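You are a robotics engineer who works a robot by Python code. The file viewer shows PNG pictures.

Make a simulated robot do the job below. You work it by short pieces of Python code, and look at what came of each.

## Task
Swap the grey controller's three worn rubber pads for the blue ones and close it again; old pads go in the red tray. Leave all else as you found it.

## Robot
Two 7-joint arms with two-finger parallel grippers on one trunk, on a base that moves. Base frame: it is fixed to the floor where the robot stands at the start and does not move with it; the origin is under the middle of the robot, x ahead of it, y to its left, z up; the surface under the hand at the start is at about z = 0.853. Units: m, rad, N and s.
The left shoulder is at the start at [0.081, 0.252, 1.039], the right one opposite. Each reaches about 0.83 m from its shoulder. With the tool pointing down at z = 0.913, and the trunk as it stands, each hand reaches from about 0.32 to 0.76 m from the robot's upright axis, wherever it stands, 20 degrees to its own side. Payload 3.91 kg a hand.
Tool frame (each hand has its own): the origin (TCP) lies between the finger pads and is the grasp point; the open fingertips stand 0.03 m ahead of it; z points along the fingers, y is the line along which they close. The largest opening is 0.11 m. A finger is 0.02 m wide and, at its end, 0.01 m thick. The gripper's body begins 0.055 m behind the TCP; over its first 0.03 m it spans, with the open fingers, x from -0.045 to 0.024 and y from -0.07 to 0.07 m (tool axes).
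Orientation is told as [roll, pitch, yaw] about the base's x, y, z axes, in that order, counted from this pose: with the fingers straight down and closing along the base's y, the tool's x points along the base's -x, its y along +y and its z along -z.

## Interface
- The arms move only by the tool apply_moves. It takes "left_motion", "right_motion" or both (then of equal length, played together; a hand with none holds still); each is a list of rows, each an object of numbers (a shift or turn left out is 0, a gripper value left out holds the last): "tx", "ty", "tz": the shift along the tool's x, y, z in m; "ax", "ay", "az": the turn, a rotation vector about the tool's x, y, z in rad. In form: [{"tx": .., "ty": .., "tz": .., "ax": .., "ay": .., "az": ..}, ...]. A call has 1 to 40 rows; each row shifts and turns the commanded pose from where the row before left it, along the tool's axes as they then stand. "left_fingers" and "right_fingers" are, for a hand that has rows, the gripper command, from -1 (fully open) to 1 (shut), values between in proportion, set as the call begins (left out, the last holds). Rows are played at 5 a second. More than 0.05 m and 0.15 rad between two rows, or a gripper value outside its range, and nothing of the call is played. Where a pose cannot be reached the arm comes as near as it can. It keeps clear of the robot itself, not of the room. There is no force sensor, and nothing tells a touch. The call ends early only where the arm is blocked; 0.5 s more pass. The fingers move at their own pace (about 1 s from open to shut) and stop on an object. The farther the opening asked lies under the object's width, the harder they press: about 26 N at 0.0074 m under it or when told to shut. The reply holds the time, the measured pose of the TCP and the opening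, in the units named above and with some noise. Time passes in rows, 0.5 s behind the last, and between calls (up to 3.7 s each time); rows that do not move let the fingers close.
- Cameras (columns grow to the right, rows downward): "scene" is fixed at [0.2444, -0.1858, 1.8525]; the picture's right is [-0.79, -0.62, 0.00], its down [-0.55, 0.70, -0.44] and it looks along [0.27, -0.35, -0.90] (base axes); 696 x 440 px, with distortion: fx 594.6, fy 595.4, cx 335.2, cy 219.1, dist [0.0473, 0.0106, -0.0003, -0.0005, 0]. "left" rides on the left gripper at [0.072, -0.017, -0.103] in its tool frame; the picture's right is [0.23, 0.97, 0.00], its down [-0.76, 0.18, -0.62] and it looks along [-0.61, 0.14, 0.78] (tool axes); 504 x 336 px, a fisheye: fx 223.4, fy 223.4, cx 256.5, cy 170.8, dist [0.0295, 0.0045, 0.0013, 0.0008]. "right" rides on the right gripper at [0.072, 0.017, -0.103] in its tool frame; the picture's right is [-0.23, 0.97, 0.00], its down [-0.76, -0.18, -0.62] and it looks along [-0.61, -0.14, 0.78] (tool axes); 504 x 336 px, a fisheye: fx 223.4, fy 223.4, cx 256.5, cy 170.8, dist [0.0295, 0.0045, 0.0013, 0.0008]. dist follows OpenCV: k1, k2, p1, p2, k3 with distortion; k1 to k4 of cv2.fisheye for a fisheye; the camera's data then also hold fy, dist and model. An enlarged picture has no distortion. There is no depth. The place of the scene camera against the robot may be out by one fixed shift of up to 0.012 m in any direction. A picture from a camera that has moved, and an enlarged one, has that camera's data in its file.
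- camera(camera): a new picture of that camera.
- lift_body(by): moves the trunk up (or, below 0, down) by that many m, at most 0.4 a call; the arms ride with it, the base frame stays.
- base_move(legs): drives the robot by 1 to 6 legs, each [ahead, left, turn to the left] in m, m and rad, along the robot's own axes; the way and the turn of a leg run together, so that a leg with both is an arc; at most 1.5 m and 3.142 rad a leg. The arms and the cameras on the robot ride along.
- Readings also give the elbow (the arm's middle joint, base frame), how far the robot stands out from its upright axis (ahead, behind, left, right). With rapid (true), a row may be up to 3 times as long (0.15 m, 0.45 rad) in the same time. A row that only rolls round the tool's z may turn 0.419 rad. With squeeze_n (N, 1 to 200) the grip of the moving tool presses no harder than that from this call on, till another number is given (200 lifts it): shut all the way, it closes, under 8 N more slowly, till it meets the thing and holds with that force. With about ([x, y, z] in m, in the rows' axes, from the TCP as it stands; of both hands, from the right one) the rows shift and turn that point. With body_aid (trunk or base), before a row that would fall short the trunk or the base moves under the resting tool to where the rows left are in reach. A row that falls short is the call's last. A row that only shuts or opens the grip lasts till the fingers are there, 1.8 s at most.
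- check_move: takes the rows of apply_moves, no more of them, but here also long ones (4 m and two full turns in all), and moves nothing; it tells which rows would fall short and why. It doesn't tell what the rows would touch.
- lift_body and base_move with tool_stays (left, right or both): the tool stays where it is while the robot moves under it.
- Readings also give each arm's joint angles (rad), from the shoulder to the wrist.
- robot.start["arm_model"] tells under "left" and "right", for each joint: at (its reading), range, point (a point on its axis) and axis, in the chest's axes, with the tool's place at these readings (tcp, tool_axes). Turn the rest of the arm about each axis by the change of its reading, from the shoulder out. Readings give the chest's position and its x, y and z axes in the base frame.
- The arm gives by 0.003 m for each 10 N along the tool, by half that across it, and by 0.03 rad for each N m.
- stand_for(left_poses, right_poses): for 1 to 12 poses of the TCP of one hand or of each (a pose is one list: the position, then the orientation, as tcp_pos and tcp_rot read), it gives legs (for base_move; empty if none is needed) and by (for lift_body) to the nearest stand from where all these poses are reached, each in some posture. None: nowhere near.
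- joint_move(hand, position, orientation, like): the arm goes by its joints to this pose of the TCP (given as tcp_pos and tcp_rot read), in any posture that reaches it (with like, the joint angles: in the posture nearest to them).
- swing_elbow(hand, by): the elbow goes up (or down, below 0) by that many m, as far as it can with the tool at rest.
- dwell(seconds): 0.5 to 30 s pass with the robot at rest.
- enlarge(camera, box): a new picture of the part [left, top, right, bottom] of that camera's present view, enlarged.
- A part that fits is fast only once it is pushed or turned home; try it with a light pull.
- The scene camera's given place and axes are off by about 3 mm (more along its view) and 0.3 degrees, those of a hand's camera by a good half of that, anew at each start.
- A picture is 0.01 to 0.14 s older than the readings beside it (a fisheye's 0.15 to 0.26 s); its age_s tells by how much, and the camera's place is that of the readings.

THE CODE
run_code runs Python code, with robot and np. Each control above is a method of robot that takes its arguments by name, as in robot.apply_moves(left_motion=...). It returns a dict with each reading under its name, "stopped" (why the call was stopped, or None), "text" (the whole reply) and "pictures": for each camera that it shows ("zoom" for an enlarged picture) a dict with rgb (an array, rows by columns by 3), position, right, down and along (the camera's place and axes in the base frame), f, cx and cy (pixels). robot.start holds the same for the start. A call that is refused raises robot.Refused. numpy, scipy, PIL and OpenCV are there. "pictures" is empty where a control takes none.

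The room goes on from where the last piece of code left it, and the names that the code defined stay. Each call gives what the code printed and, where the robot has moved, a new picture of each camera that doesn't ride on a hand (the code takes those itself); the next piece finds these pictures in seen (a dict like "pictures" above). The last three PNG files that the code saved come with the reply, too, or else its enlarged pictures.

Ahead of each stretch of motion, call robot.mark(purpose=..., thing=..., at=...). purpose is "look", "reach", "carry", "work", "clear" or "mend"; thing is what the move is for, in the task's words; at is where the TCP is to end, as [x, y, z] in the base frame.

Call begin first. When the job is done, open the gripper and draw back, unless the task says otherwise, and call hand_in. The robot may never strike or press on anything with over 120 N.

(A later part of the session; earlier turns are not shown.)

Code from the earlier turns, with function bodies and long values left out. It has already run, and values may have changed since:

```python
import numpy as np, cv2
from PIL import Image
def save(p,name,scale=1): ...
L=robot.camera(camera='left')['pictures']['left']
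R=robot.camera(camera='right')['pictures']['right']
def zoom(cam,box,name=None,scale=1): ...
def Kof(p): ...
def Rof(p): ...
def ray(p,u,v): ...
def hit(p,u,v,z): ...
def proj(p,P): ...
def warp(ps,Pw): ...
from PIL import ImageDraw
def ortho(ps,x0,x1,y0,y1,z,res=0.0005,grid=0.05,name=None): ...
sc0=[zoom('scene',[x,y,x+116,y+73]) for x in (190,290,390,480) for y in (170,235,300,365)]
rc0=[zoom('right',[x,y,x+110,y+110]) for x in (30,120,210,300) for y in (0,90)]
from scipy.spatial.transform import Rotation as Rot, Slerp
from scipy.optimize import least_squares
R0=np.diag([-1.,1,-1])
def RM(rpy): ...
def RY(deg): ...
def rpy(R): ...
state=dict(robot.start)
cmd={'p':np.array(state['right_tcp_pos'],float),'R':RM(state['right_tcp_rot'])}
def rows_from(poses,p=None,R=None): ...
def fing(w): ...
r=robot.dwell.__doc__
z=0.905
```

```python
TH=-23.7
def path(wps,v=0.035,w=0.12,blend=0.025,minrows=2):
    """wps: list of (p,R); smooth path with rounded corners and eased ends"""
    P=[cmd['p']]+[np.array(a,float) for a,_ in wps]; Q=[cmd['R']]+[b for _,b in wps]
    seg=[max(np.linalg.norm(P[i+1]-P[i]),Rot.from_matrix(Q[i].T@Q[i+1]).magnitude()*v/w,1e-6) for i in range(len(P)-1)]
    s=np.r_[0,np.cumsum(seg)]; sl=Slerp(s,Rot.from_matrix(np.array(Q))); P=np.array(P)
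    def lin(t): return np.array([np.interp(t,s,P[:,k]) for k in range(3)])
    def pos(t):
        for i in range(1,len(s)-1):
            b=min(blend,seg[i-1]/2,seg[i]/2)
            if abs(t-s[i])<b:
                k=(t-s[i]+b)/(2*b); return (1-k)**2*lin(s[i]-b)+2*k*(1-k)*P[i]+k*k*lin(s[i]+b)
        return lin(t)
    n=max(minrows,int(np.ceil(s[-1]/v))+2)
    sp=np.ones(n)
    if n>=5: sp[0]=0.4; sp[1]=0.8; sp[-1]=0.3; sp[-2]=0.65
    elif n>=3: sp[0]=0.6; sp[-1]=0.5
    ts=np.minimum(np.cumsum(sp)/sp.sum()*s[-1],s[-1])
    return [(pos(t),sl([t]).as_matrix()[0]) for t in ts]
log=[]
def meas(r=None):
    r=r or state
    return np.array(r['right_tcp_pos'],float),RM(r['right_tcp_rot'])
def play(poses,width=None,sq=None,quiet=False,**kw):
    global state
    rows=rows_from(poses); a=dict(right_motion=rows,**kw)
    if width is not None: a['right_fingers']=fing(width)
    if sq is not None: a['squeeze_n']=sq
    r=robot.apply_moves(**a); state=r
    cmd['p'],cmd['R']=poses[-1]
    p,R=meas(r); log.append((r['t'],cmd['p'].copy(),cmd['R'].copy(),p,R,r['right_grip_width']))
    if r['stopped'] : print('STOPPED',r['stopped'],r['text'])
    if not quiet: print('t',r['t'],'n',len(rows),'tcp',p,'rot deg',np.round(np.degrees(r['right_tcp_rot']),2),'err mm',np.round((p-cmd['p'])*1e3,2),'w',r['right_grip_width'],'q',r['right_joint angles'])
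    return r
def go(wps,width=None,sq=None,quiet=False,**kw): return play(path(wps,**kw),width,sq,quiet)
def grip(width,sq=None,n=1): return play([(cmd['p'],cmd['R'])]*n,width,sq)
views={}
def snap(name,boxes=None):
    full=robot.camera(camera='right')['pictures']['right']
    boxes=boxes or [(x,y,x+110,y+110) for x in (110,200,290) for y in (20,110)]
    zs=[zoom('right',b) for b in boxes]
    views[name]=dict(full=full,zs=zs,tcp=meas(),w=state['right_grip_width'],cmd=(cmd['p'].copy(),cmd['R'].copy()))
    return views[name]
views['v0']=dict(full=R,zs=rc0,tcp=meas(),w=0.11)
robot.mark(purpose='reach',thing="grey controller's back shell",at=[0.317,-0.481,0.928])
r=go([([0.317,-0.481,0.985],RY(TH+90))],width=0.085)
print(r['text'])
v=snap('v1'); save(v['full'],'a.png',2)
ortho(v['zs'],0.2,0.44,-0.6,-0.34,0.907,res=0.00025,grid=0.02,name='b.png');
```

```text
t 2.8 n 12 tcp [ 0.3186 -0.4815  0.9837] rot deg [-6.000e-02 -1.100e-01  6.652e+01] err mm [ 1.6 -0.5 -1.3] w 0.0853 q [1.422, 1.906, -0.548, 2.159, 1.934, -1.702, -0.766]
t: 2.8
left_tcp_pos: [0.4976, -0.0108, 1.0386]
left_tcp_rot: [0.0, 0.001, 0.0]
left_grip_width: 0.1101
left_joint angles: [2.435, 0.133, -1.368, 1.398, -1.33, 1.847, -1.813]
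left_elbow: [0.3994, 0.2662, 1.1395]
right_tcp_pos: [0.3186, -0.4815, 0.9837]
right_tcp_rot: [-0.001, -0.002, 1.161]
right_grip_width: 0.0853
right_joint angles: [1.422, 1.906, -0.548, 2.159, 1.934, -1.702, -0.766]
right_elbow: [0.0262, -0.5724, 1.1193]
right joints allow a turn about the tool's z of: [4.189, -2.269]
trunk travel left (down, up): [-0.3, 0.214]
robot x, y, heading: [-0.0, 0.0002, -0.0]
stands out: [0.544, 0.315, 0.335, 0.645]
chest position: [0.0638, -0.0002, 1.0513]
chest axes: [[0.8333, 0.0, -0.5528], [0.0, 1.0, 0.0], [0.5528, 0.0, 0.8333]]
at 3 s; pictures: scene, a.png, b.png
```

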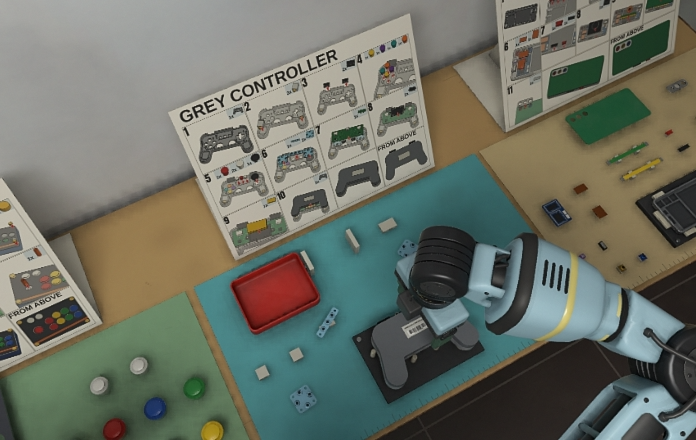

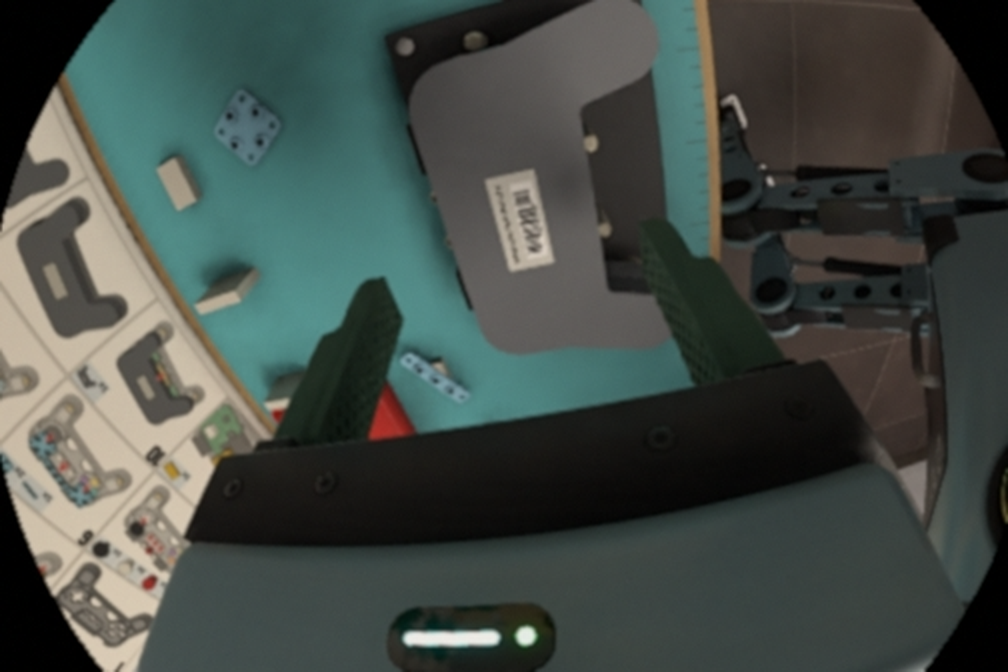

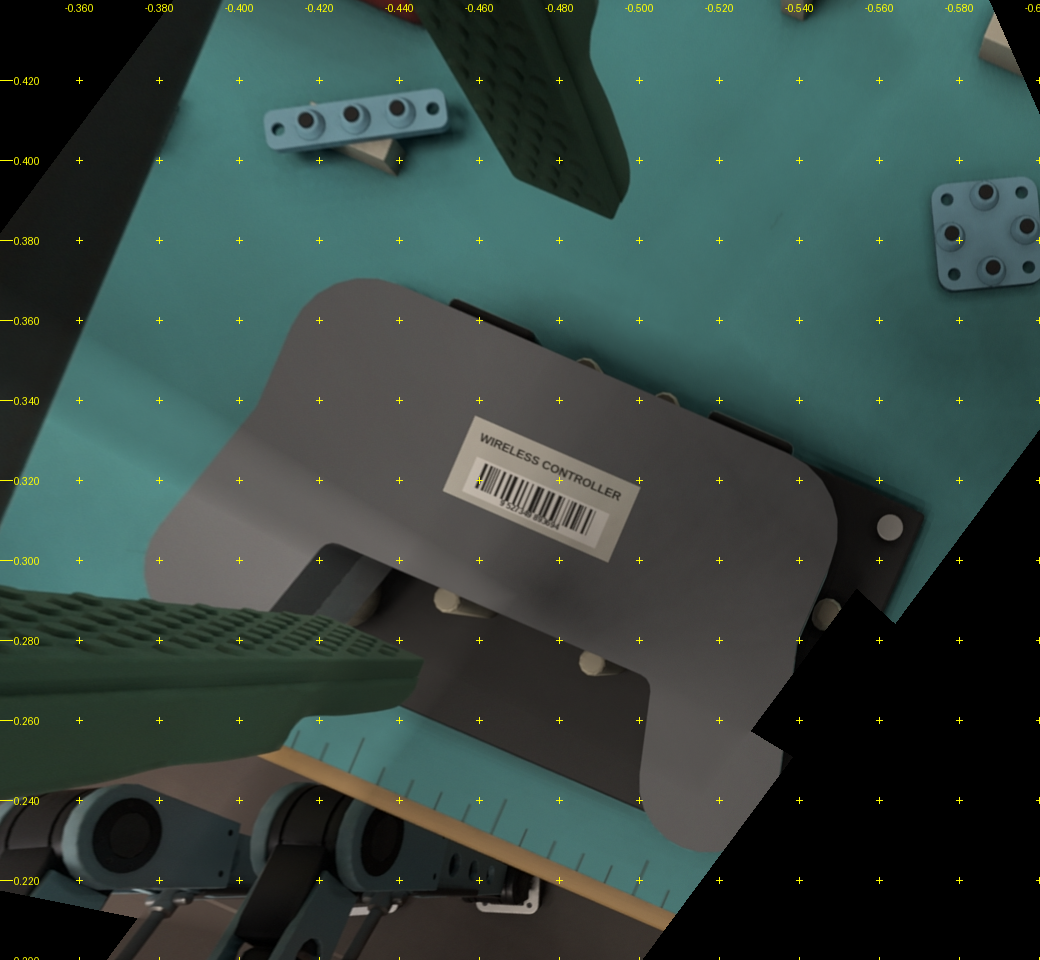

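```python
for z in views['v1']['zs']: print(z['position'],z['along'],z['f'],z['rgb'].shape)
for z in rc0[:3]: print(z['position'],z['along'])
sc1=[zoom('scene',[x,y,x+116,y+73]) for x in (220,310,400) for y in (190,250,310,365)]
# bench frame: u to the right, v away, origin near the controller's middle
O=np.array([0.317,-0.478]); 
def W(u,v,z):
    t=np.radians(TH); ev=np.array([np.cos(t),np.sin(t)]); eu=np.array([np.sin(t),-np.cos(t)])
    u=np.asarray(u,float); v=np.asarray(v,float)
    return np.stack([O[0]+u*eu[0]+v*ev[0],O[1]+u*eu[1]+v*ev[1],z+0*u],-1)
def B(P):
    t=np.radians(TH); ev=np.array([np.cos(t),np.sin(t)]); eu=np.array([np.sin(t),-np.cos(t)])
    P=np.asarray(P,float); d=P[...,:2]-O
    return np.stack([d@eu,d@ev,P[...,2]],-1)
def ob(ps,u0,u1,v0,v1,z,res=0.00025,grid=0.01,name=None,gain=1.0,gamma=1.0):
    us=u0+np.arange(int(round((u1-u0)/res)))*res; vs=v1-np.arange(int(round((v1-v0)/res)))*res
    U,V=np.meshgrid(us,vs); a=warp(ps,W(U,V,z))
    if gain!=1 or gamma!=1: a=np.clip(255*(a/255.*gain)**gamma,0,255).astype(np.uint8)
    im=Image.fromarray(a); d=ImageDraw.Draw(im)
    if grid:
        for x in np.arange(np.ceil(v0/grid)*grid,v1,grid):
            v=(v1-x)/res; d.text((2,v-5),f'{x*1e3:.0f}',fill=(255,255,0))
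            for y in np.arange(np.ceil(u0/grid)*grid,u1,grid):
                u=(y-u0)/res; d.line([u-2,v,u+2,v],fill=(255,255,0)); d.line([u,v-2,u,v+2],fill=(255,255,0))
        for y in np.arange(np.ceil(u0/grid)*grid,u1,grid):
            u=(y-u0)/res; d.text((u-8,2),f'{y*1e3:.0f}',fill=(255,255,0))
    if name: im.save(name)
    return np.array(im)
ob(sc1,-0.28,0.12,-0.1,0.25,0.865,res=0.0003,grid=0.02,name='a.png');
ob(views['v1']['zs'],-0.15,0.15,-0.1,0.22,0.865,res=0.0003,grid=0.02,name='b.png');
ob(rc0,-0.28,0.12,-0.1,0.25,0.865,res=0.0003,grid=0.02,name='c.png');
```

```text
[ 0.2742 -0.54    1.0863] [ 0.3729  0.5018 -0.7804] 676.0 (504, 504, 3)
[ 0.2742 -0.54    1.0863] [ 0.3729  0.5018 -0.7804] 823.4 (504, 504, 3)
[ 0.2742 -0.54    1.0863] [ 0.3729  0.5018 -0.7804] 813.0 (504, 504, 3)
[ 0.2742 -0.54    1.0863] [ 0.3729  0.5018 -0.7804] 981.0 (504, 504, 3)
[ 0.2742 -0.54    1.0863] [ 0.3729  0.5018 -0.7804] 682.2 (504, 504, 3)
[ 0.2742 -0.54    1.0863] [ 0.3729  0.5018 -0.7804] 833.3 (504, 504, 3)
[ 0.3067 -0.3801  1.1569] [ 0.6072 -0.1419 -0.7818]
[ 0.3067 -0.3801  1.1569] [ 0.6072 -0.1419 -0.7818]
[ 0.3067 -0.3801  1.1569] [ 0.6072 -0.1419 -0.7818]
at 3 s; pictures: a.png, b.png, c.png
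```

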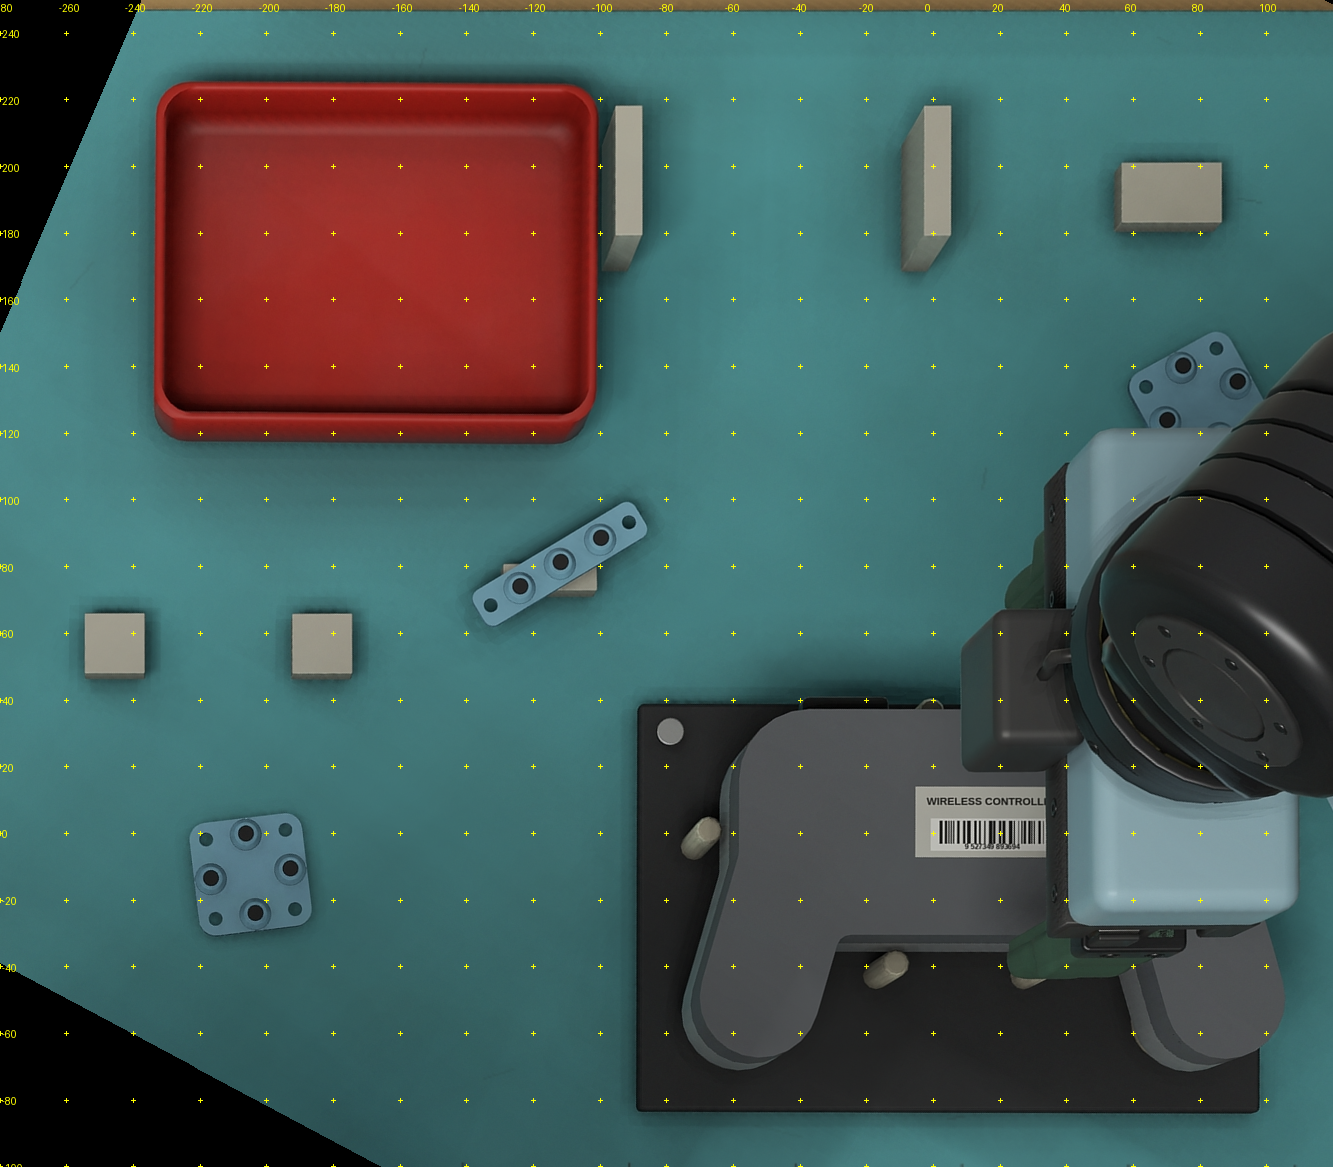

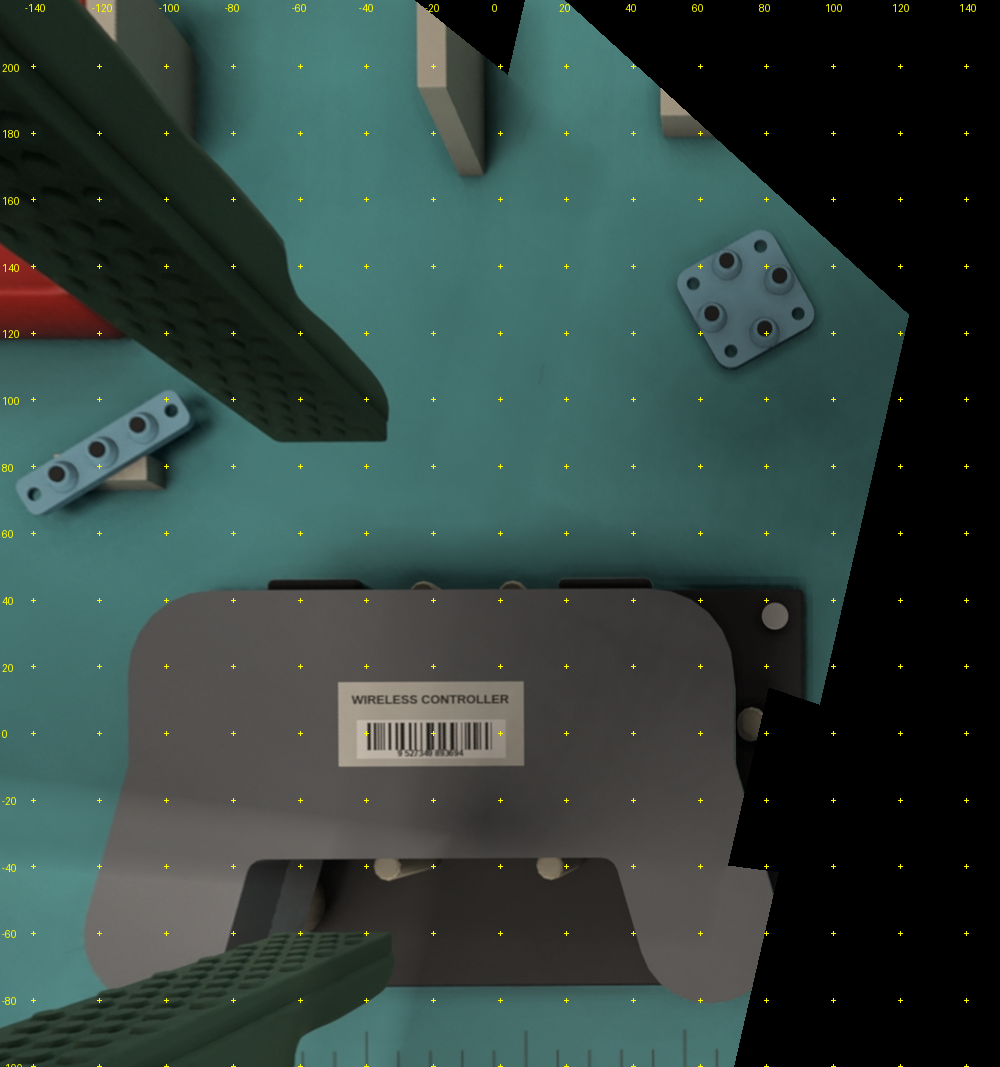

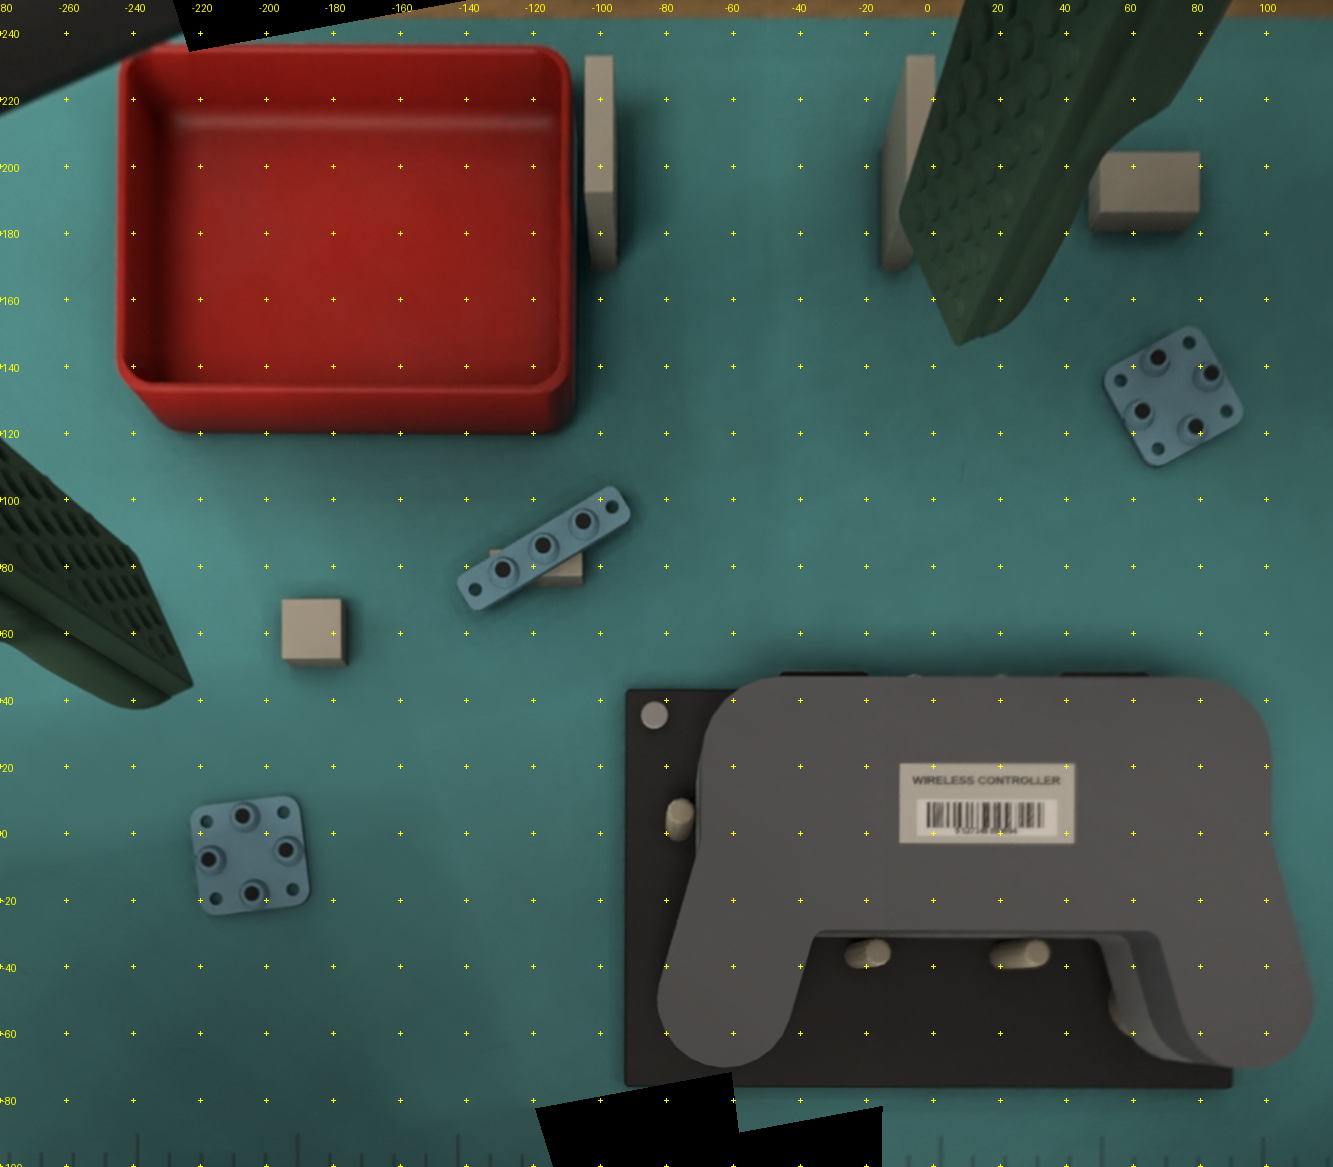

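```python
views['s']=dict(zs=sc1,full=sc1[0],scene=True)
# nominal hand camera in tool axes
p0,Rt0=views['v0']['tcp']; 
CAMp=np.array([0.072,0.017,-0.103]); 
CAMR=Rof(views['v0']['zs'][0])@Rt0
CAMR1=Rof(views['v1']['zs'][0])@views['v1']['tcp'][1]
print(CAMR,CAMR1,Rt0.T@(views['v0']['zs'][0]['position']-p0),views['v1']['tcp'][1].T@(views['v1']['zs'][0]['position']-views['v1']['tcp'][0]))
obs=[]
def addobs(view,frame,d,camp=None):
    u0,v1,res,z=frame; c=camp or views[view]['zs'][0]
    for n,(px,py) in d.items():
        P=W(u0+px*res,v1-py*res,z); x=Rof(c)@(P-c['position']); obs.append((view,n,x/np.linalg.norm(x)))
fa=(-0.28,0.25,0.0003,0.865); fb=(-0.15,0.22,0.0003,0.865)
addobs('s',fa,dict(A1=(246,833),A2=(290.5,868.5),A3=(255.5,913),A4=(211,878),Ah1=(206,839),Ah2=(285.5,830),Ah3=(295,909),Ah4=(215.5,918.5),
  S1=(520.5,586),S2=(560.7,562),S3=(601,537.7),Sh1=(490.5,605),Sh2=(629,522),B1=(1183,365.7),B2=(1237.5,381.5),B4=(1167,420),Bh1=(1146,386.5),Bh2=(1216.5,348.3),
  scrL=(670.3,731),lab1=(915.5,787),lab4=(915.5,856.5),pegL=(707.5,831),peg1=(895.5,964),
  r2a=(924.5,235.5),r2b=(951,235.5),r1a=(615.5,235),r1b=(642,235),r1c=(615.5,106),r1d=(642,106),r2c=(924.5,106),r2d=(951,106),k1=(1122,222.5),k2=(1221.5,222.5),k3=(1221.5,163),q1=(292.5,614),q2=(352,614),q3=(352,673.5),q4=(292.5,673.5),r2f=(901.5,270.5),plNL=(637.5,1110.5),plFL=(638,705)))
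addobs('v0',fa,dict(A1=(242.5,816),A2=(286,850),A3=(252,893.5),A4=(208.5,859.5),Ah1=(206.5,821.5),Ah2=(283.5,812.5),Ah3=(293,889.5),Ah4=(216,899),
  S1=(503,569.5),S2=(543,545.5),S3=(583.3,521.3),Sh1=(475.3,589.3),Sh2=(612,507),B1=(1158,357.5),B2=(1211.7,373),B3=(1196,426.5),B4=(1142.5,411),Bh1=(1120.5,380.3),Bh2=(1189,342.5),Bh3=(1226.5,411),Bh4=(1158,448.7),
  scrL=(654.5,715),lab1=(899.5,763.5),lab2=(1074.5,764),lab3=(1074.5,843.5),lab4=(899.5,842.7),pegL=(680.5,812),peg1=(877.5,952.5),peg2=(1036.5,953.5),
  r1a=(584.5,191.5),r1b=(613,191.5),r1c=(584.5,56),r1d=(613,56),r2c=(907,55.5),r2d=(935,55.5),k1=(1100,212),k2=(1199.5,212),k3=(1199.5,152),q1=(282,599.5),q2=(341,599.5),q3=(341,658.5),q4=(282,658.5),plNL=(625,1086),plFL=(626,689)))
addobs('v1',fb,dict(S1=(56.5,474),S2=(97,449.3),S3=(137.5,425),Sh1=(34,494),Sh2=(171.3,410.5),B1=(726.7,260.7),B2=(779.5,275.7),B3=(764.5,328.5),B4=(711.7,313.5),Bh1=(693,283.5),Bh2=(760.5,246),Bh3=(798,313.3),Bh4=(730.7,351),
  lab1=(338.5,682.5),lab2=(524,681.5),lab3=(524.3,766),lab4=(338.7,766.5),peg1=(387,867.5),peg2=(550,867),r2a=(417.5,87),r2b=(446,87),k1=(661,115),r2f=(460,175.5)))
CAL=dict(h=np.zeros(6),s=np.zeros(6))
def corr(c,scene=False,x=None):
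    """corrected camera position, R(rows=cam axes)"""
    x=CAL['s' if scene else 'h'] if x is None else x
    Rc=Rof(c); U,_,Vt=np.linalg.svd(Rc); Rc=U@Vt
    return np.array(c['position'])+(x[:3] if scene else Rc.T@CAMR@x[:3]), Rot.from_rotvec(x[3:]).as_matrix()@Rc
def fix(c,scene=None):
    if scene is None: scene=c['position'][2]>1.7
    p,Rc=corr(c,scene); d=dict(c); d.update(position=p,right=Rc[0],down=Rc[1],along=Rc[2]); return d
def FX(ps): return [fix(c) for c in ps]
def tri(l):
    A=np.zeros((3,3)); b=np.zeros(3)
    for o,d in l: M=np.eye(3)-np.outer(d,d); A+=M; b+=M@o
    return np.linalg.solve(A,b)
PT={}; toolobs=[]
def BA(show=True):
    names=sorted({n for _,n,_ in obs if sum(m==n for _,m,_ in obs)>1}); ix={n:i for i,n in enumerate(names)}
    ob_=[o for o in obs if o[1] in ix]
    X0=[]
    for n in names:
        l=[]
        for v,m,d in ob_:
            if m==n: p,Rc=corr(views[v]['zs'][0],v[0]=='s'); l.append((p,Rc.T@d))
        X0.append(tri(l))
    def res(x,raw=False):
        cams={v:corr(views[v]['zs'][0],v[0]=='s',x[6:12] if v[0]=='s' else x[:6]) for v in {o[0] for o in ob_}}
        X=x[13:].reshape(-1,3); out=[]
        for v,n,d in ob_:
            p,Rc=cams[v]; c=Rc@(X[ix[n]]-p); out.append((c-d*(c@d))/0.0002)
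        for (sx,sy,w,d) in toolobs:
            c=Rot.from_rotvec(x[3:6]).as_matrix()@CAMR@(np.array([sx*x[12],sy*w/2,0.03])-CAMp-x[:3]); out.append((c-d*(c@d))/0.0003)
        if raw: return np.array(out)
        return np.r_[np.ravel(out),x[:3]/0.0015,x[3:6]/0.003,x[6:9]/0.008,x[9:12]/0.005,(x[12]-0.009)/0.003]
    s=least_squares(res,np.r_[CAL['h'],CAL['s'],0.009,np.ravel(X0)],loss='soft_l1',x_scale=1e-3)
    CAL['h']=s.x[:6]; CAL['s']=s.x[6:12]
    for n in names: PT[n]=s.x[13:].reshape(-1,3)[ix[n]]
    rr=res(s.x,True); sd=np.sqrt(np.diag(np.linalg.inv(s.jac.T@s.jac)))
    print('hand',np.round(CAL['h']*1e3,2),'+-',np.round(sd[:6]*1e3,2),'\nscene',np.round(CAL['s']*1e3,2),'tip half',s.x[12],'rms mm',0.2*np.sqrt((rr**2).sum(1).mean()))
    for o,e in zip(ob_,rr):
        if np.linalg.norm(e)>2.5: print('out',o[0],o[1],np.round(0.2*np.linalg.norm(e),2))
    if show:
        for n in names:
            if show is True or any(n.startswith(k) for k in show): print(n,np.round(B(PT[n])*1e3,1),end='; ')
BA()
zf=zoom('right',[160,110,230,180],'a.png',1.5); zg=zoom('right',[300,90,370,160],'b.png',1.5)
```

```text
[[-2.27799786e-01  9.73700000e-01 -3.27799912e-04]
 [-7.60676019e-01 -1.78100000e-01 -6.24360988e-01]
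 [-6.07981496e-01 -1.41900000e-01  7.81192409e-01]] [[-2.27204650e-01  9.73857400e-01 -3.19447091e-04]
 [-7.61301770e-01 -1.77877683e-01 -6.23501079e-01]
 [-6.07261702e-01 -1.41314511e-01  7.81757791e-01]] [ 0.07170196  0.0162     -0.10192835] [ 0.07114093  0.0173133  -0.10275985]
hand [ 1.94  1.58 -0.23  1.83  2.48  1.96] +- [0.87 0.68 1.52 1.64 2.64 2.8 ] 
scene [  5.13   2.43 -11.33  -2.36  -0.23   0.46] tip half 0.009 rms mm 0.08372745200226228
A1 [-209.3    4.5  859.8]; A2 [-196.    -5.9  859.7]; A3 [-206.4  -19.2  859.6]; A4 [-219.7   -8.8  859.6]; Ah1 [-221.2    3.2  857.8]; Ah2 [-197.4    5.8  858. ]; Ah3 [-194.6  -17.8  857.8]; Ah4 [-218.3  -20.6  857.6]; B1 [ 69.6 143.5 862.2]; B2 [ 85.7 138.6 862.6]; B3 [ 81.1 122.7 862.3]; B4 [ 65.  127.5 862. ]; Bh1 [ 59.2 138.  860.1]; Bh2 [ 80.  149.2 860.6]; Bh3 [ 91.5 128.4 860.5]; Bh4 [ 70.8 117.2 859.9]; S1 [-128.5   75.9  868.9]; S2 [-116.6   83.1  868.8]; S3 [-104.7   90.3  868.7]; Sh1 [-137.1   70.8  866.8]; Sh2 [-96.1  95.5 866.8]; k1 [ 50.1 184.6 866.3]; k2 [ 79.7 184.5 866.5]; k3 [ 79.5 201.9 867.2]; lab1 [-21.7   8.3 910.6]; lab2 [ 22.6   8.4 910.7]; lab3 [ 22.7 -11.8 910.5]; lab4 [-21.7 -11.7 910.5]; peg1 [-21.7 -38.5 886.8]; peg2 [ 22.5 -38.6 886.8]; pegL [-7.650e+01  1.000e-01  8.882e+02]; plFL [-92.3  43.  860.2]; plNL [-92.5 -78.1 859.4]; q1 [-195.6   68.8  864.2]; q2 [-177.9   68.9  864.1]; q3 [-178.    51.2  864. ]; q4 [-195.6   51.1  864.1]; r1a [-103.1  172.9  887.3]; r1b [-95.3 173.1 887.1]; r1c [-103.1  210.2  887.7]; r1d [-95.3 210.4 887.6]; r2a [-13.5 172.9 887.4]; r2b [ -5.8 172.9 887.4]; r2c [-13.7 210.1 888.3]; r2d [ -6.  210.1 888.3]; r2f [-13.3 173.2 858.1]; scrL [-83.5  34.  864.6];
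at 3 s; pictures: a.png, b.png
```

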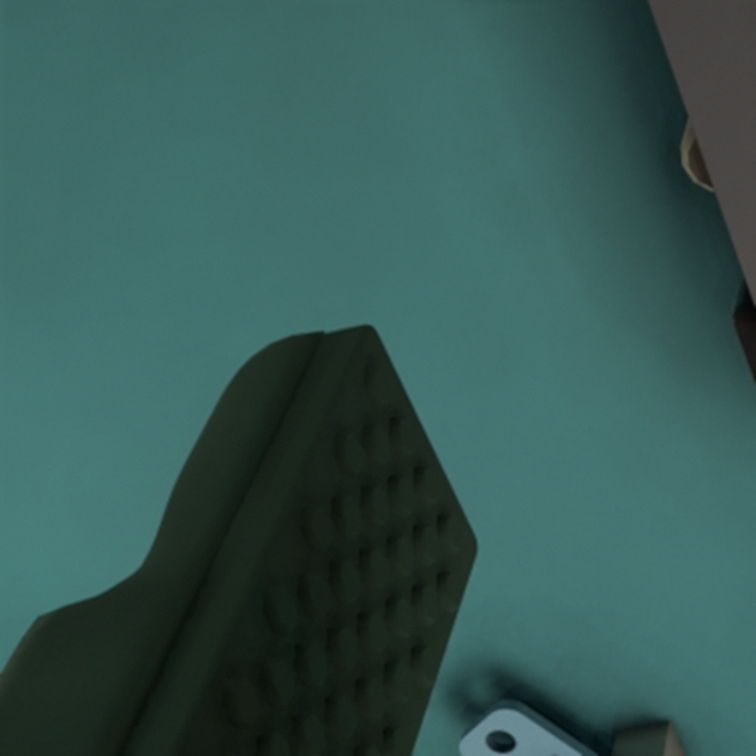

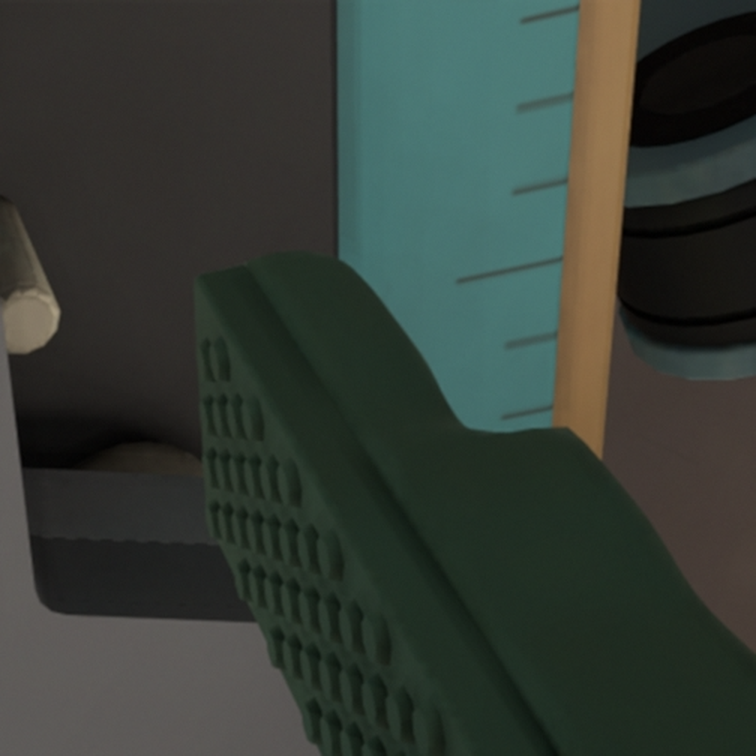

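```python
rr=robot.camera(camera='right'); print({k:v for k,v in rr.items() if k!='pictures'}); c=rr['pictures']['right']; print(c['position'],c['right'],c['along'],c['age_s'])
print(L['position'],L['right'],L['down'],L['along'])
rr=robot.camera(camera='left'); c=rr['pictures']['left']; print(c['position'],c['right'],c['along'],c['age_s'])
print(state['right_tcp_rot'])
def tooldir(z,px,py,scale=1.5):
    d=Rof(z)@ray(z,(px+0.5)/scale-0.5,(py+0.5)/scale-0.5); return d
for z,px,py in ((zf,372,323),(zf,479,547),(zg,195,277),(zg,208,540)):
    d=CAMR.T@tooldir(z,px,py); print(np.round((CAMp+d*(0.03-CAMp[2])/d[2])*1e3,2))
zoom('right',[280,110,350,180],'a.png',1.5);
```

```text
{'stopped': None, 'text': 'taken', 'taken': ''}
[ 0.2742 -0.54    1.0863] [-8.027e-01  5.964e-01 -2.000e-04] [ 0.3729  0.5018 -0.7804] 0.166
[ 0.4264 -0.0294  1.1398] [-0.2266  0.974   0.    ] [0.7613 0.1771 0.6238] [ 0.6075  0.1413 -0.7816]
[ 0.4264 -0.0294  1.1398] [-2.268e-01  9.740e-01 -2.000e-04] [ 0.6074  0.1413 -0.7817] 0.209
[-0.001, -0.002, 1.161]
[  7.49 -44.35  30.  ]
[-12.49 -44.37  30.  ]
[ 7.81 44.2  30.  ]
[-13.77  44.15  30.  ]
at 3 s; pictures: a.png
```

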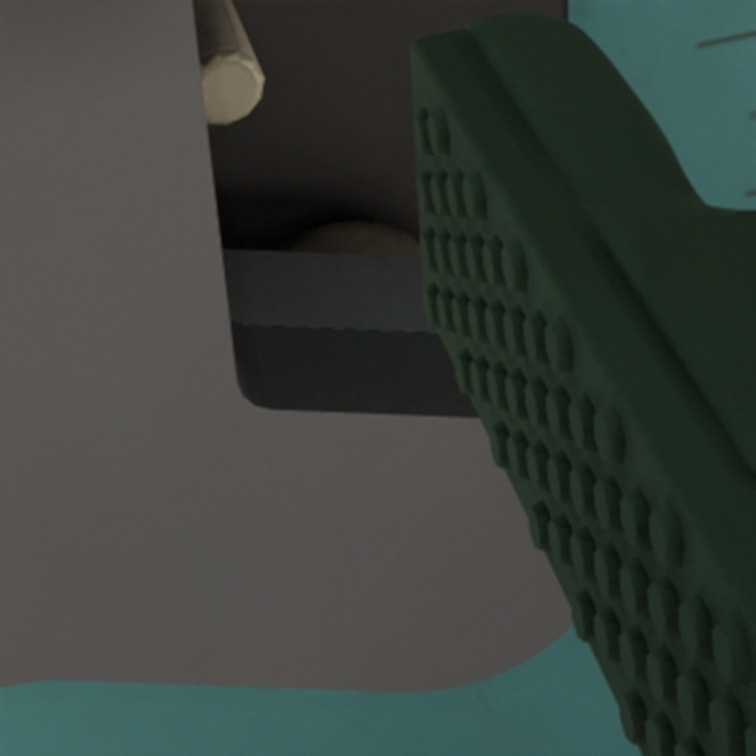

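```python
def toolview(ps,tcp_from=None,z=0.03,x0=-0.03,x1=0.03,y0=-0.065,y1=0.065,res=0.0001,name=None,gain=1,gamma=1,cal=False,grid=0.005):
    """ortho picture in the tool plane z; picture right = tool y, up = tool x"""
    c=ps[0]; Rt=Rof(c).T@CAMR; pt=c['position']-Rt@CAMp
    X,Y=np.meshgrid(x1-np.arange(int(round((x1-x0)/res)))*res,y0+np.arange(int(round((y1-y0)/res)))*res,indexing='ij')
    Pw=np.stack([X,Y,np.full_like(X,z)],-1)@Rt.T+pt
    a=warp(FX(ps) if cal else ps,Pw)
    if gain!=1 or gamma!=1: a=np.clip(255*(a/255.*gain)**gamma,0,255).astype(np.uint8)
    im=Image.fromarray(a); d=ImageDraw.Draw(im)
    if grid:
      for x in np.arange(np.ceil(x0/grid)*grid,x1,grid):
        v=(x1-x)/res; d.text((2,v-5),f'{x*1e3:.0f}',fill=(255,255,0))
        for y in np.arange(np.ceil(y0/grid)*grid,y1,grid):
            u=(y-y0)/res; d.line([u-2,v,u+2,v],fill=(255,255,0)); d.line([u,v-2,u,v+2],fill=(255,255,0))
      for y in np.arange(np.ceil(y0/grid)*grid,y1,grid): d.text(((y-y0)/res-8,2),f'{y*1e3:.0f}',fill=(255,255,0))
    if name: im.save(name)
    return np.array(im)
a=toolview(rc0,x0=-0.02,x1=0.02,gain=1.8); b=toolview(views['v1']['zs'],x0=-0.02,x1=0.02,gain=1.8)
save(np.vstack([a,b]),'a.png')
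ob(FX(views['v1']['zs']),-0.09,0.09,-0.08,0.05,0.9105,res=0.00015,name='b.png',gain=1.6);
ob(FX(rc0),-0.09,0.09,-0.08,0.05,0.9105,res=0.00015,name='c.png',gain=1.6);
```

```text
at 3 s; pictures: a.png, b.png, c.png
```

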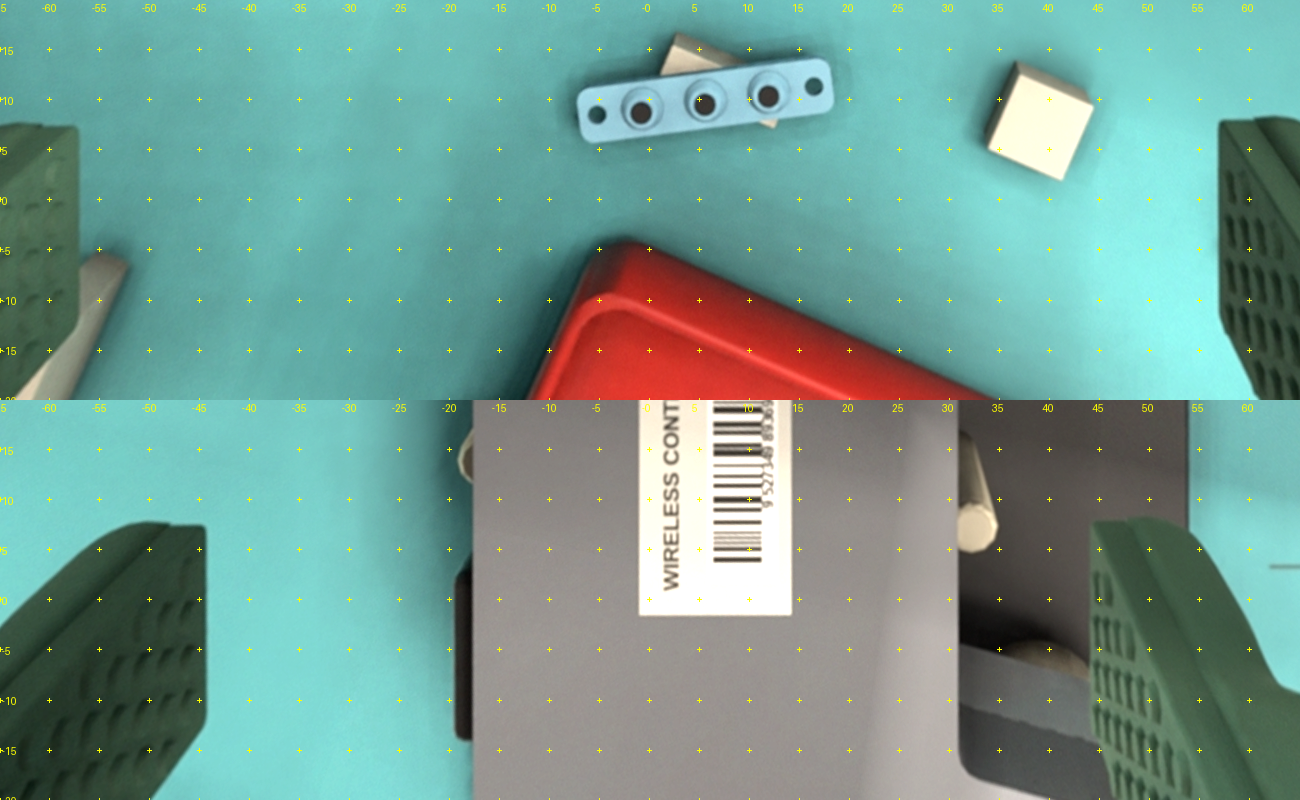

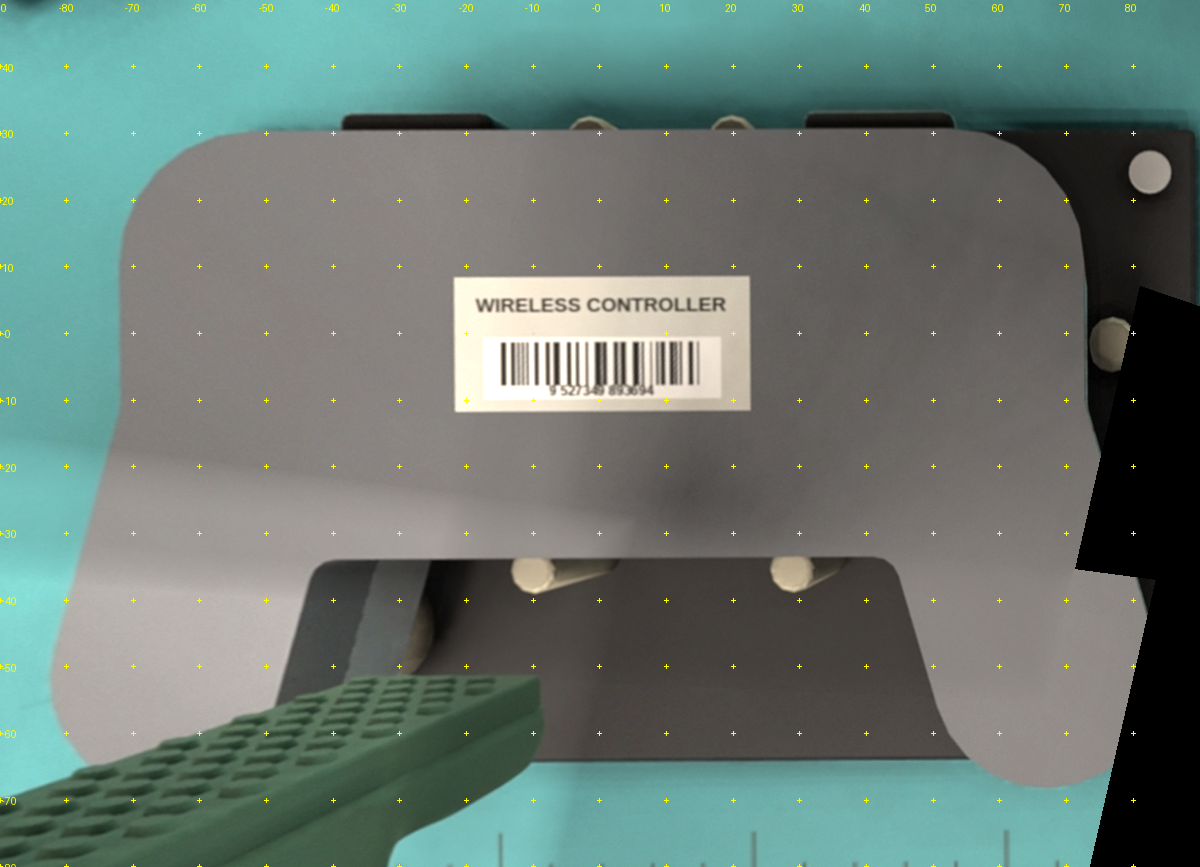

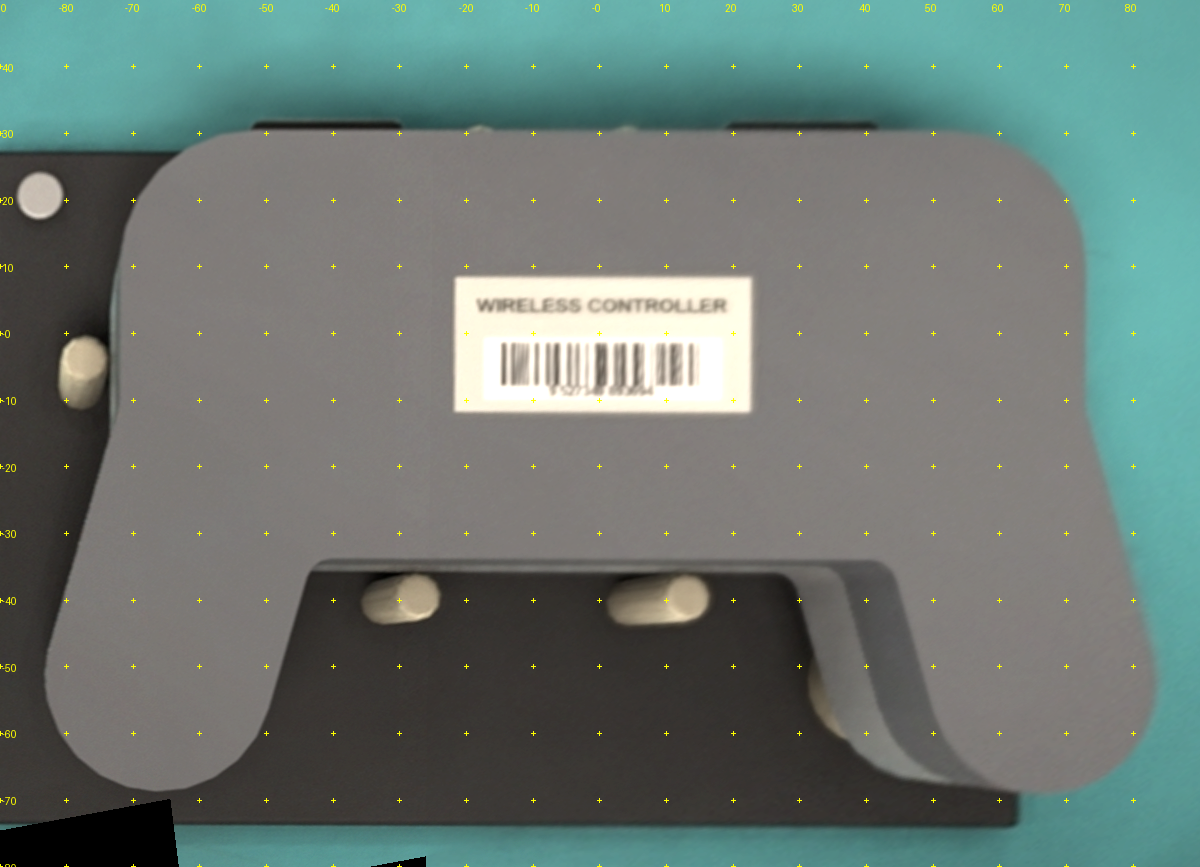

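```python
toolobs.clear()
for (x,y,sx,sy,w) in ((7.4,-57.1,1,-1,0.1101),(-12.6,-57.1,-1,-1,0.1101),(7.9,56.9,1,1,0.1101),(7.49,-44.35,1,-1,0.0853),(-12.49,-44.37,-1,-1,0.0853),(7.85,44.17,1,1,0.0853)):
    d=CAMR@(np.array([x*1e-3,y*1e-3,0.03])-CAMp); toolobs.append((sx,sy,w,d/np.linalg.norm(d)))
VC={}
def corr(c,scene=False,x=None,y=None):
    x=CAL['s' if scene else 'h'] if x is None else x
    Rc=Rof(c); U,_,Vt=np.linalg.svd(Rc); Rc=U@Vt
    p,Rc=np.array(c['position'])+(x[:3] if scene else Rc.T@CAMR@x[:3]), Rot.from_rotvec(x[3:]).as_matrix()@Rc
    if y is None: y=VC.get(tuple(c['position']))
    if y is not None and not scene: p=p+y[:3]; Rc=Rc@Rot.from_rotvec(y[3:]).as_matrix().T
    return p,Rc
from scipy.sparse import lil_matrix
samez=[]
def BA(show=True,sp=0.0003,sr=0.0007):
    cnt={}
    for _,n,_ in obs: cnt[n]=cnt.get(n,0)+1
    names=sorted(n for n in cnt if cnt[n]>1); ix={n:i for i,n in enumerate(names)}
    ob_=[o for o in obs if o[1] in ix]; vs=sorted({o[0] for o in ob_}); hv=[v for v in vs if v[0]!='s']; k0=13+6*len(hv)
    X0=[]
    for n in names:
        l=[]
        for v,m,d in ob_:
            if m==n: p,Rc=corr(views[v]['zs'][0],v[0]=='s'); l.append((p,Rc.T@d))
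        X0.append(tri(l))
    vi=np.array([vs.index(o[0]) for o in ob_]); pi=np.array([ix[o[1]] for o in ob_]); D=np.array([o[2] for o in ob_])
    def res(x,raw=False):
        cams=[corr(views[v]['zs'][0],v[0]=='s',x[6:12] if v[0]=='s' else x[:6],None if v[0]=='s' else x[13+6*hv.index(v):19+6*hv.index(v)]) for v in vs]
        Pc=np.array([c[0] for c in cams])[vi]; Rc=np.array([c[1] for c in cams])[vi]
        X=x[k0:].reshape(-1,3); c=np.einsum('nij,nj->ni',Rc,X[pi]-Pc); out=(c-D*(c*D).sum(1,keepdims=True))/0.00015
        if raw: return out
        to=[]
        for (sx,sy,w,d) in toolobs:
            c=Rot.from_rotvec(x[3:6]).as_matrix()@CAMR@(np.array([sx*x[12],sy*w/2,0.03])-CAMp-x[:3]); to.append((c-d*(c@d))/0.0002)
        sz=[(X[[ix[n] for n in g],2]-X[[ix[n] for n in g],2].mean())/0.0002 for g in samez]
        y=x[13:k0].reshape(-1,6)
        return np.r_[np.ravel(out),np.ravel(to),np.concatenate(sz) if sz else [],x[:3]/0.002,x[3:6]/0.003,x[6:9]/0.008,x[9:12]/0.005,(x[12]-0.009)/0.003,np.ravel(y[:,:3])/sp,np.ravel(y[:,3:])/sr]
    s=least_squares(res,np.r_[CAL['h'],CAL['s'],0.0097,np.zeros(6*len(hv)),np.ravel(X0)],x_scale=1e-3)
    CAL['h']=s.x[:6]; CAL['s']=s.x[6:12]
    for n in names: PT[n]=s.x[k0:].reshape(-1,3)[ix[n]]
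    rr=res(s.x,True); sd=np.sqrt(np.diag(np.linalg.inv(s.jac.T@s.jac)))
    print('hand',np.round(CAL['h']*1e3,2),'+-',np.round(sd[:6]*1e3,2),'\nscene',np.round(CAL['s']*1e3,2),'tip half',round(s.x[12],4),'rms mm',0.15*np.sqrt((rr**2).sum(1).mean()))
    for i,v in enumerate(hv):
        VC[tuple(views[v]['zs'][0]['position'])]=s.x[13+6*i:19+6*i]; print(v,np.round(s.x[13+6*i:19+6*i]*1e3,2))
    for o,e in zip(ob_,rr):
        if np.linalg.norm(e)>2.5: print('out',o[0],o[1],np.round(0.15*np.linalg.norm(e),2))
    if show:
        for n in names:
            if show is True or any(n.startswith(k) for k in show): print(n,np.round(B(PT[n])*1e3,1),end='; ')
np.set_printoptions(suppress=True,linewidth=160)
BA(show=['Ah','Bh','lab','k','q1','r','Sh','pl'])
samez=[['Ah1','Ah2','Ah3','Ah4','Bh1','Bh2','Bh3','Bh4'],['lab1','lab2','lab3','lab4'],['r1a','r1b','r1c','r1d','r2a','r2b','r2c','r2d'],['plFL','plNL']]
print(); BA(show=['Ah','Bh','lab','k','q1','r','Sh','pl'])
```

```text
hand [-0.21 -0.18  4.55  0.06  2.2  -1.57] +- [0.27 0.31 0.26 1.48 1.9  1.53] 
scene [  8.8   -1.9  -21.3    0.13  -0.35  -0.99] tip half 0.0097 rms mm 0.0719347500990556
v0 [ 0.1   0.21 -0.23  0.31  0.18  1.25]
v1 [-0.11 -0.21  0.26  0.01 -0.31 -1.15]
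Ah1 [-220.2    4.9  855.3]; Ah2 [-196.6    7.5  855.5]; Ah3 [-193.8  -15.9  855.3]; Ah4 [-217.4  -18.7  855.1]; Bh1 [ 58.2 138.3 856.6]; Bh2 [ 78.9 149.5 856.9]; Bh3 [ 90.2 128.8 856.9]; Bh4 [ 69.6 117.6 856.5]; Sh1 [-136.7   72.   863.7]; Sh2 [-96.   96.4 863.6]; k1 [ 49.3 184.6 862.5]; k2 [ 78.7 184.5 862.7]; k3 [ 78.4 201.8 863.3]; lab1 [-22.3   9.7 907.8]; lab2 [ 21.5   9.6 907.9]; lab3 [ 21.5 -10.3 907.8]; lab4 [-22.3 -10.1 907.8]; plFL [-92.3  44.3 857.2]; plNL [-92.6 -75.9 856.8]; q1 [-194.8   70.   861.4]; r1a [-102.8  173.3  883.8]; r1b [-95.  173.4 883.6]; r1c [-102.8  210.3  884.2]; r1d [-95.  210.4 884. ]; r2a [-13.8 173.1 883.8]; r2b [ -6.2 173.1 883.7]; r2c [-14.  210.1 884.5]; r2d [ -6.3 210.1 884.5]; r2f [-13.7 173.4 854.5]; 
hand [-0.21 -0.52  4.47 -0.49  0.26 -2.47] +- [0.25 0.24 0.26 1.34 1.48 1.38] 
scene [  7.77  -2.33 -20.47   0.37   1.14  -0.5 ] tip half 0.0097 rms mm 0.07545892157754076
v0 [ 0.11  0.21 -0.23  0.43  0.38  1.61]
v1 [-0.12 -0.2   0.26  0.21 -0.36 -1.53]
Ah1 [-220.6    4.6  855.4]; Ah2 [-197.1    7.3  855.4]; Ah3 [-194.2  -16.2  855.4]; Ah4 [-217.8  -19.   855.4]; Bh1 [ 58.1 138.7 855.4]; Bh2 [ 78.9 150.1 855.5]; Bh3 [ 90.3 129.3 855.5]; Bh4 [ 69.6 117.9 855.4]; Sh1 [-137.1   71.9  863.3]; Sh2 [-96.4  96.5 863.1]; k1 [ 49.2 185.1 861.4]; k2 [ 78.7 185.1 861.4]; k3 [ 78.4 202.5 861.9]; lab1 [-22.5   9.6 907.5]; lab2 [ 21.4   9.6 907.5]; lab3 [ 21.4 -10.4 907.5]; lab4 [-22.5 -10.2 907.6]; plFL [-92.6  44.2 856.7]; plNL [-92.9 -76.1 856.7]; q1 [-195.3   69.9  861.3]; r1a [-103.2  173.5  883.2]; r1b [-95.5 173.5 883.2]; r1c [-103.2  210.7  883.3]; r1d [-95.5 210.8 883.2]; r2a [-14.1 173.3 883.1]; r2b [ -6.4 173.3 883.1]; r2c [-14.2 210.7 883.2]; r2d [ -6.5 210.7 883.2]; r2f [-14.  173.7 853.6];
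at 3 s; pictures: none, as the robot has not moved
```

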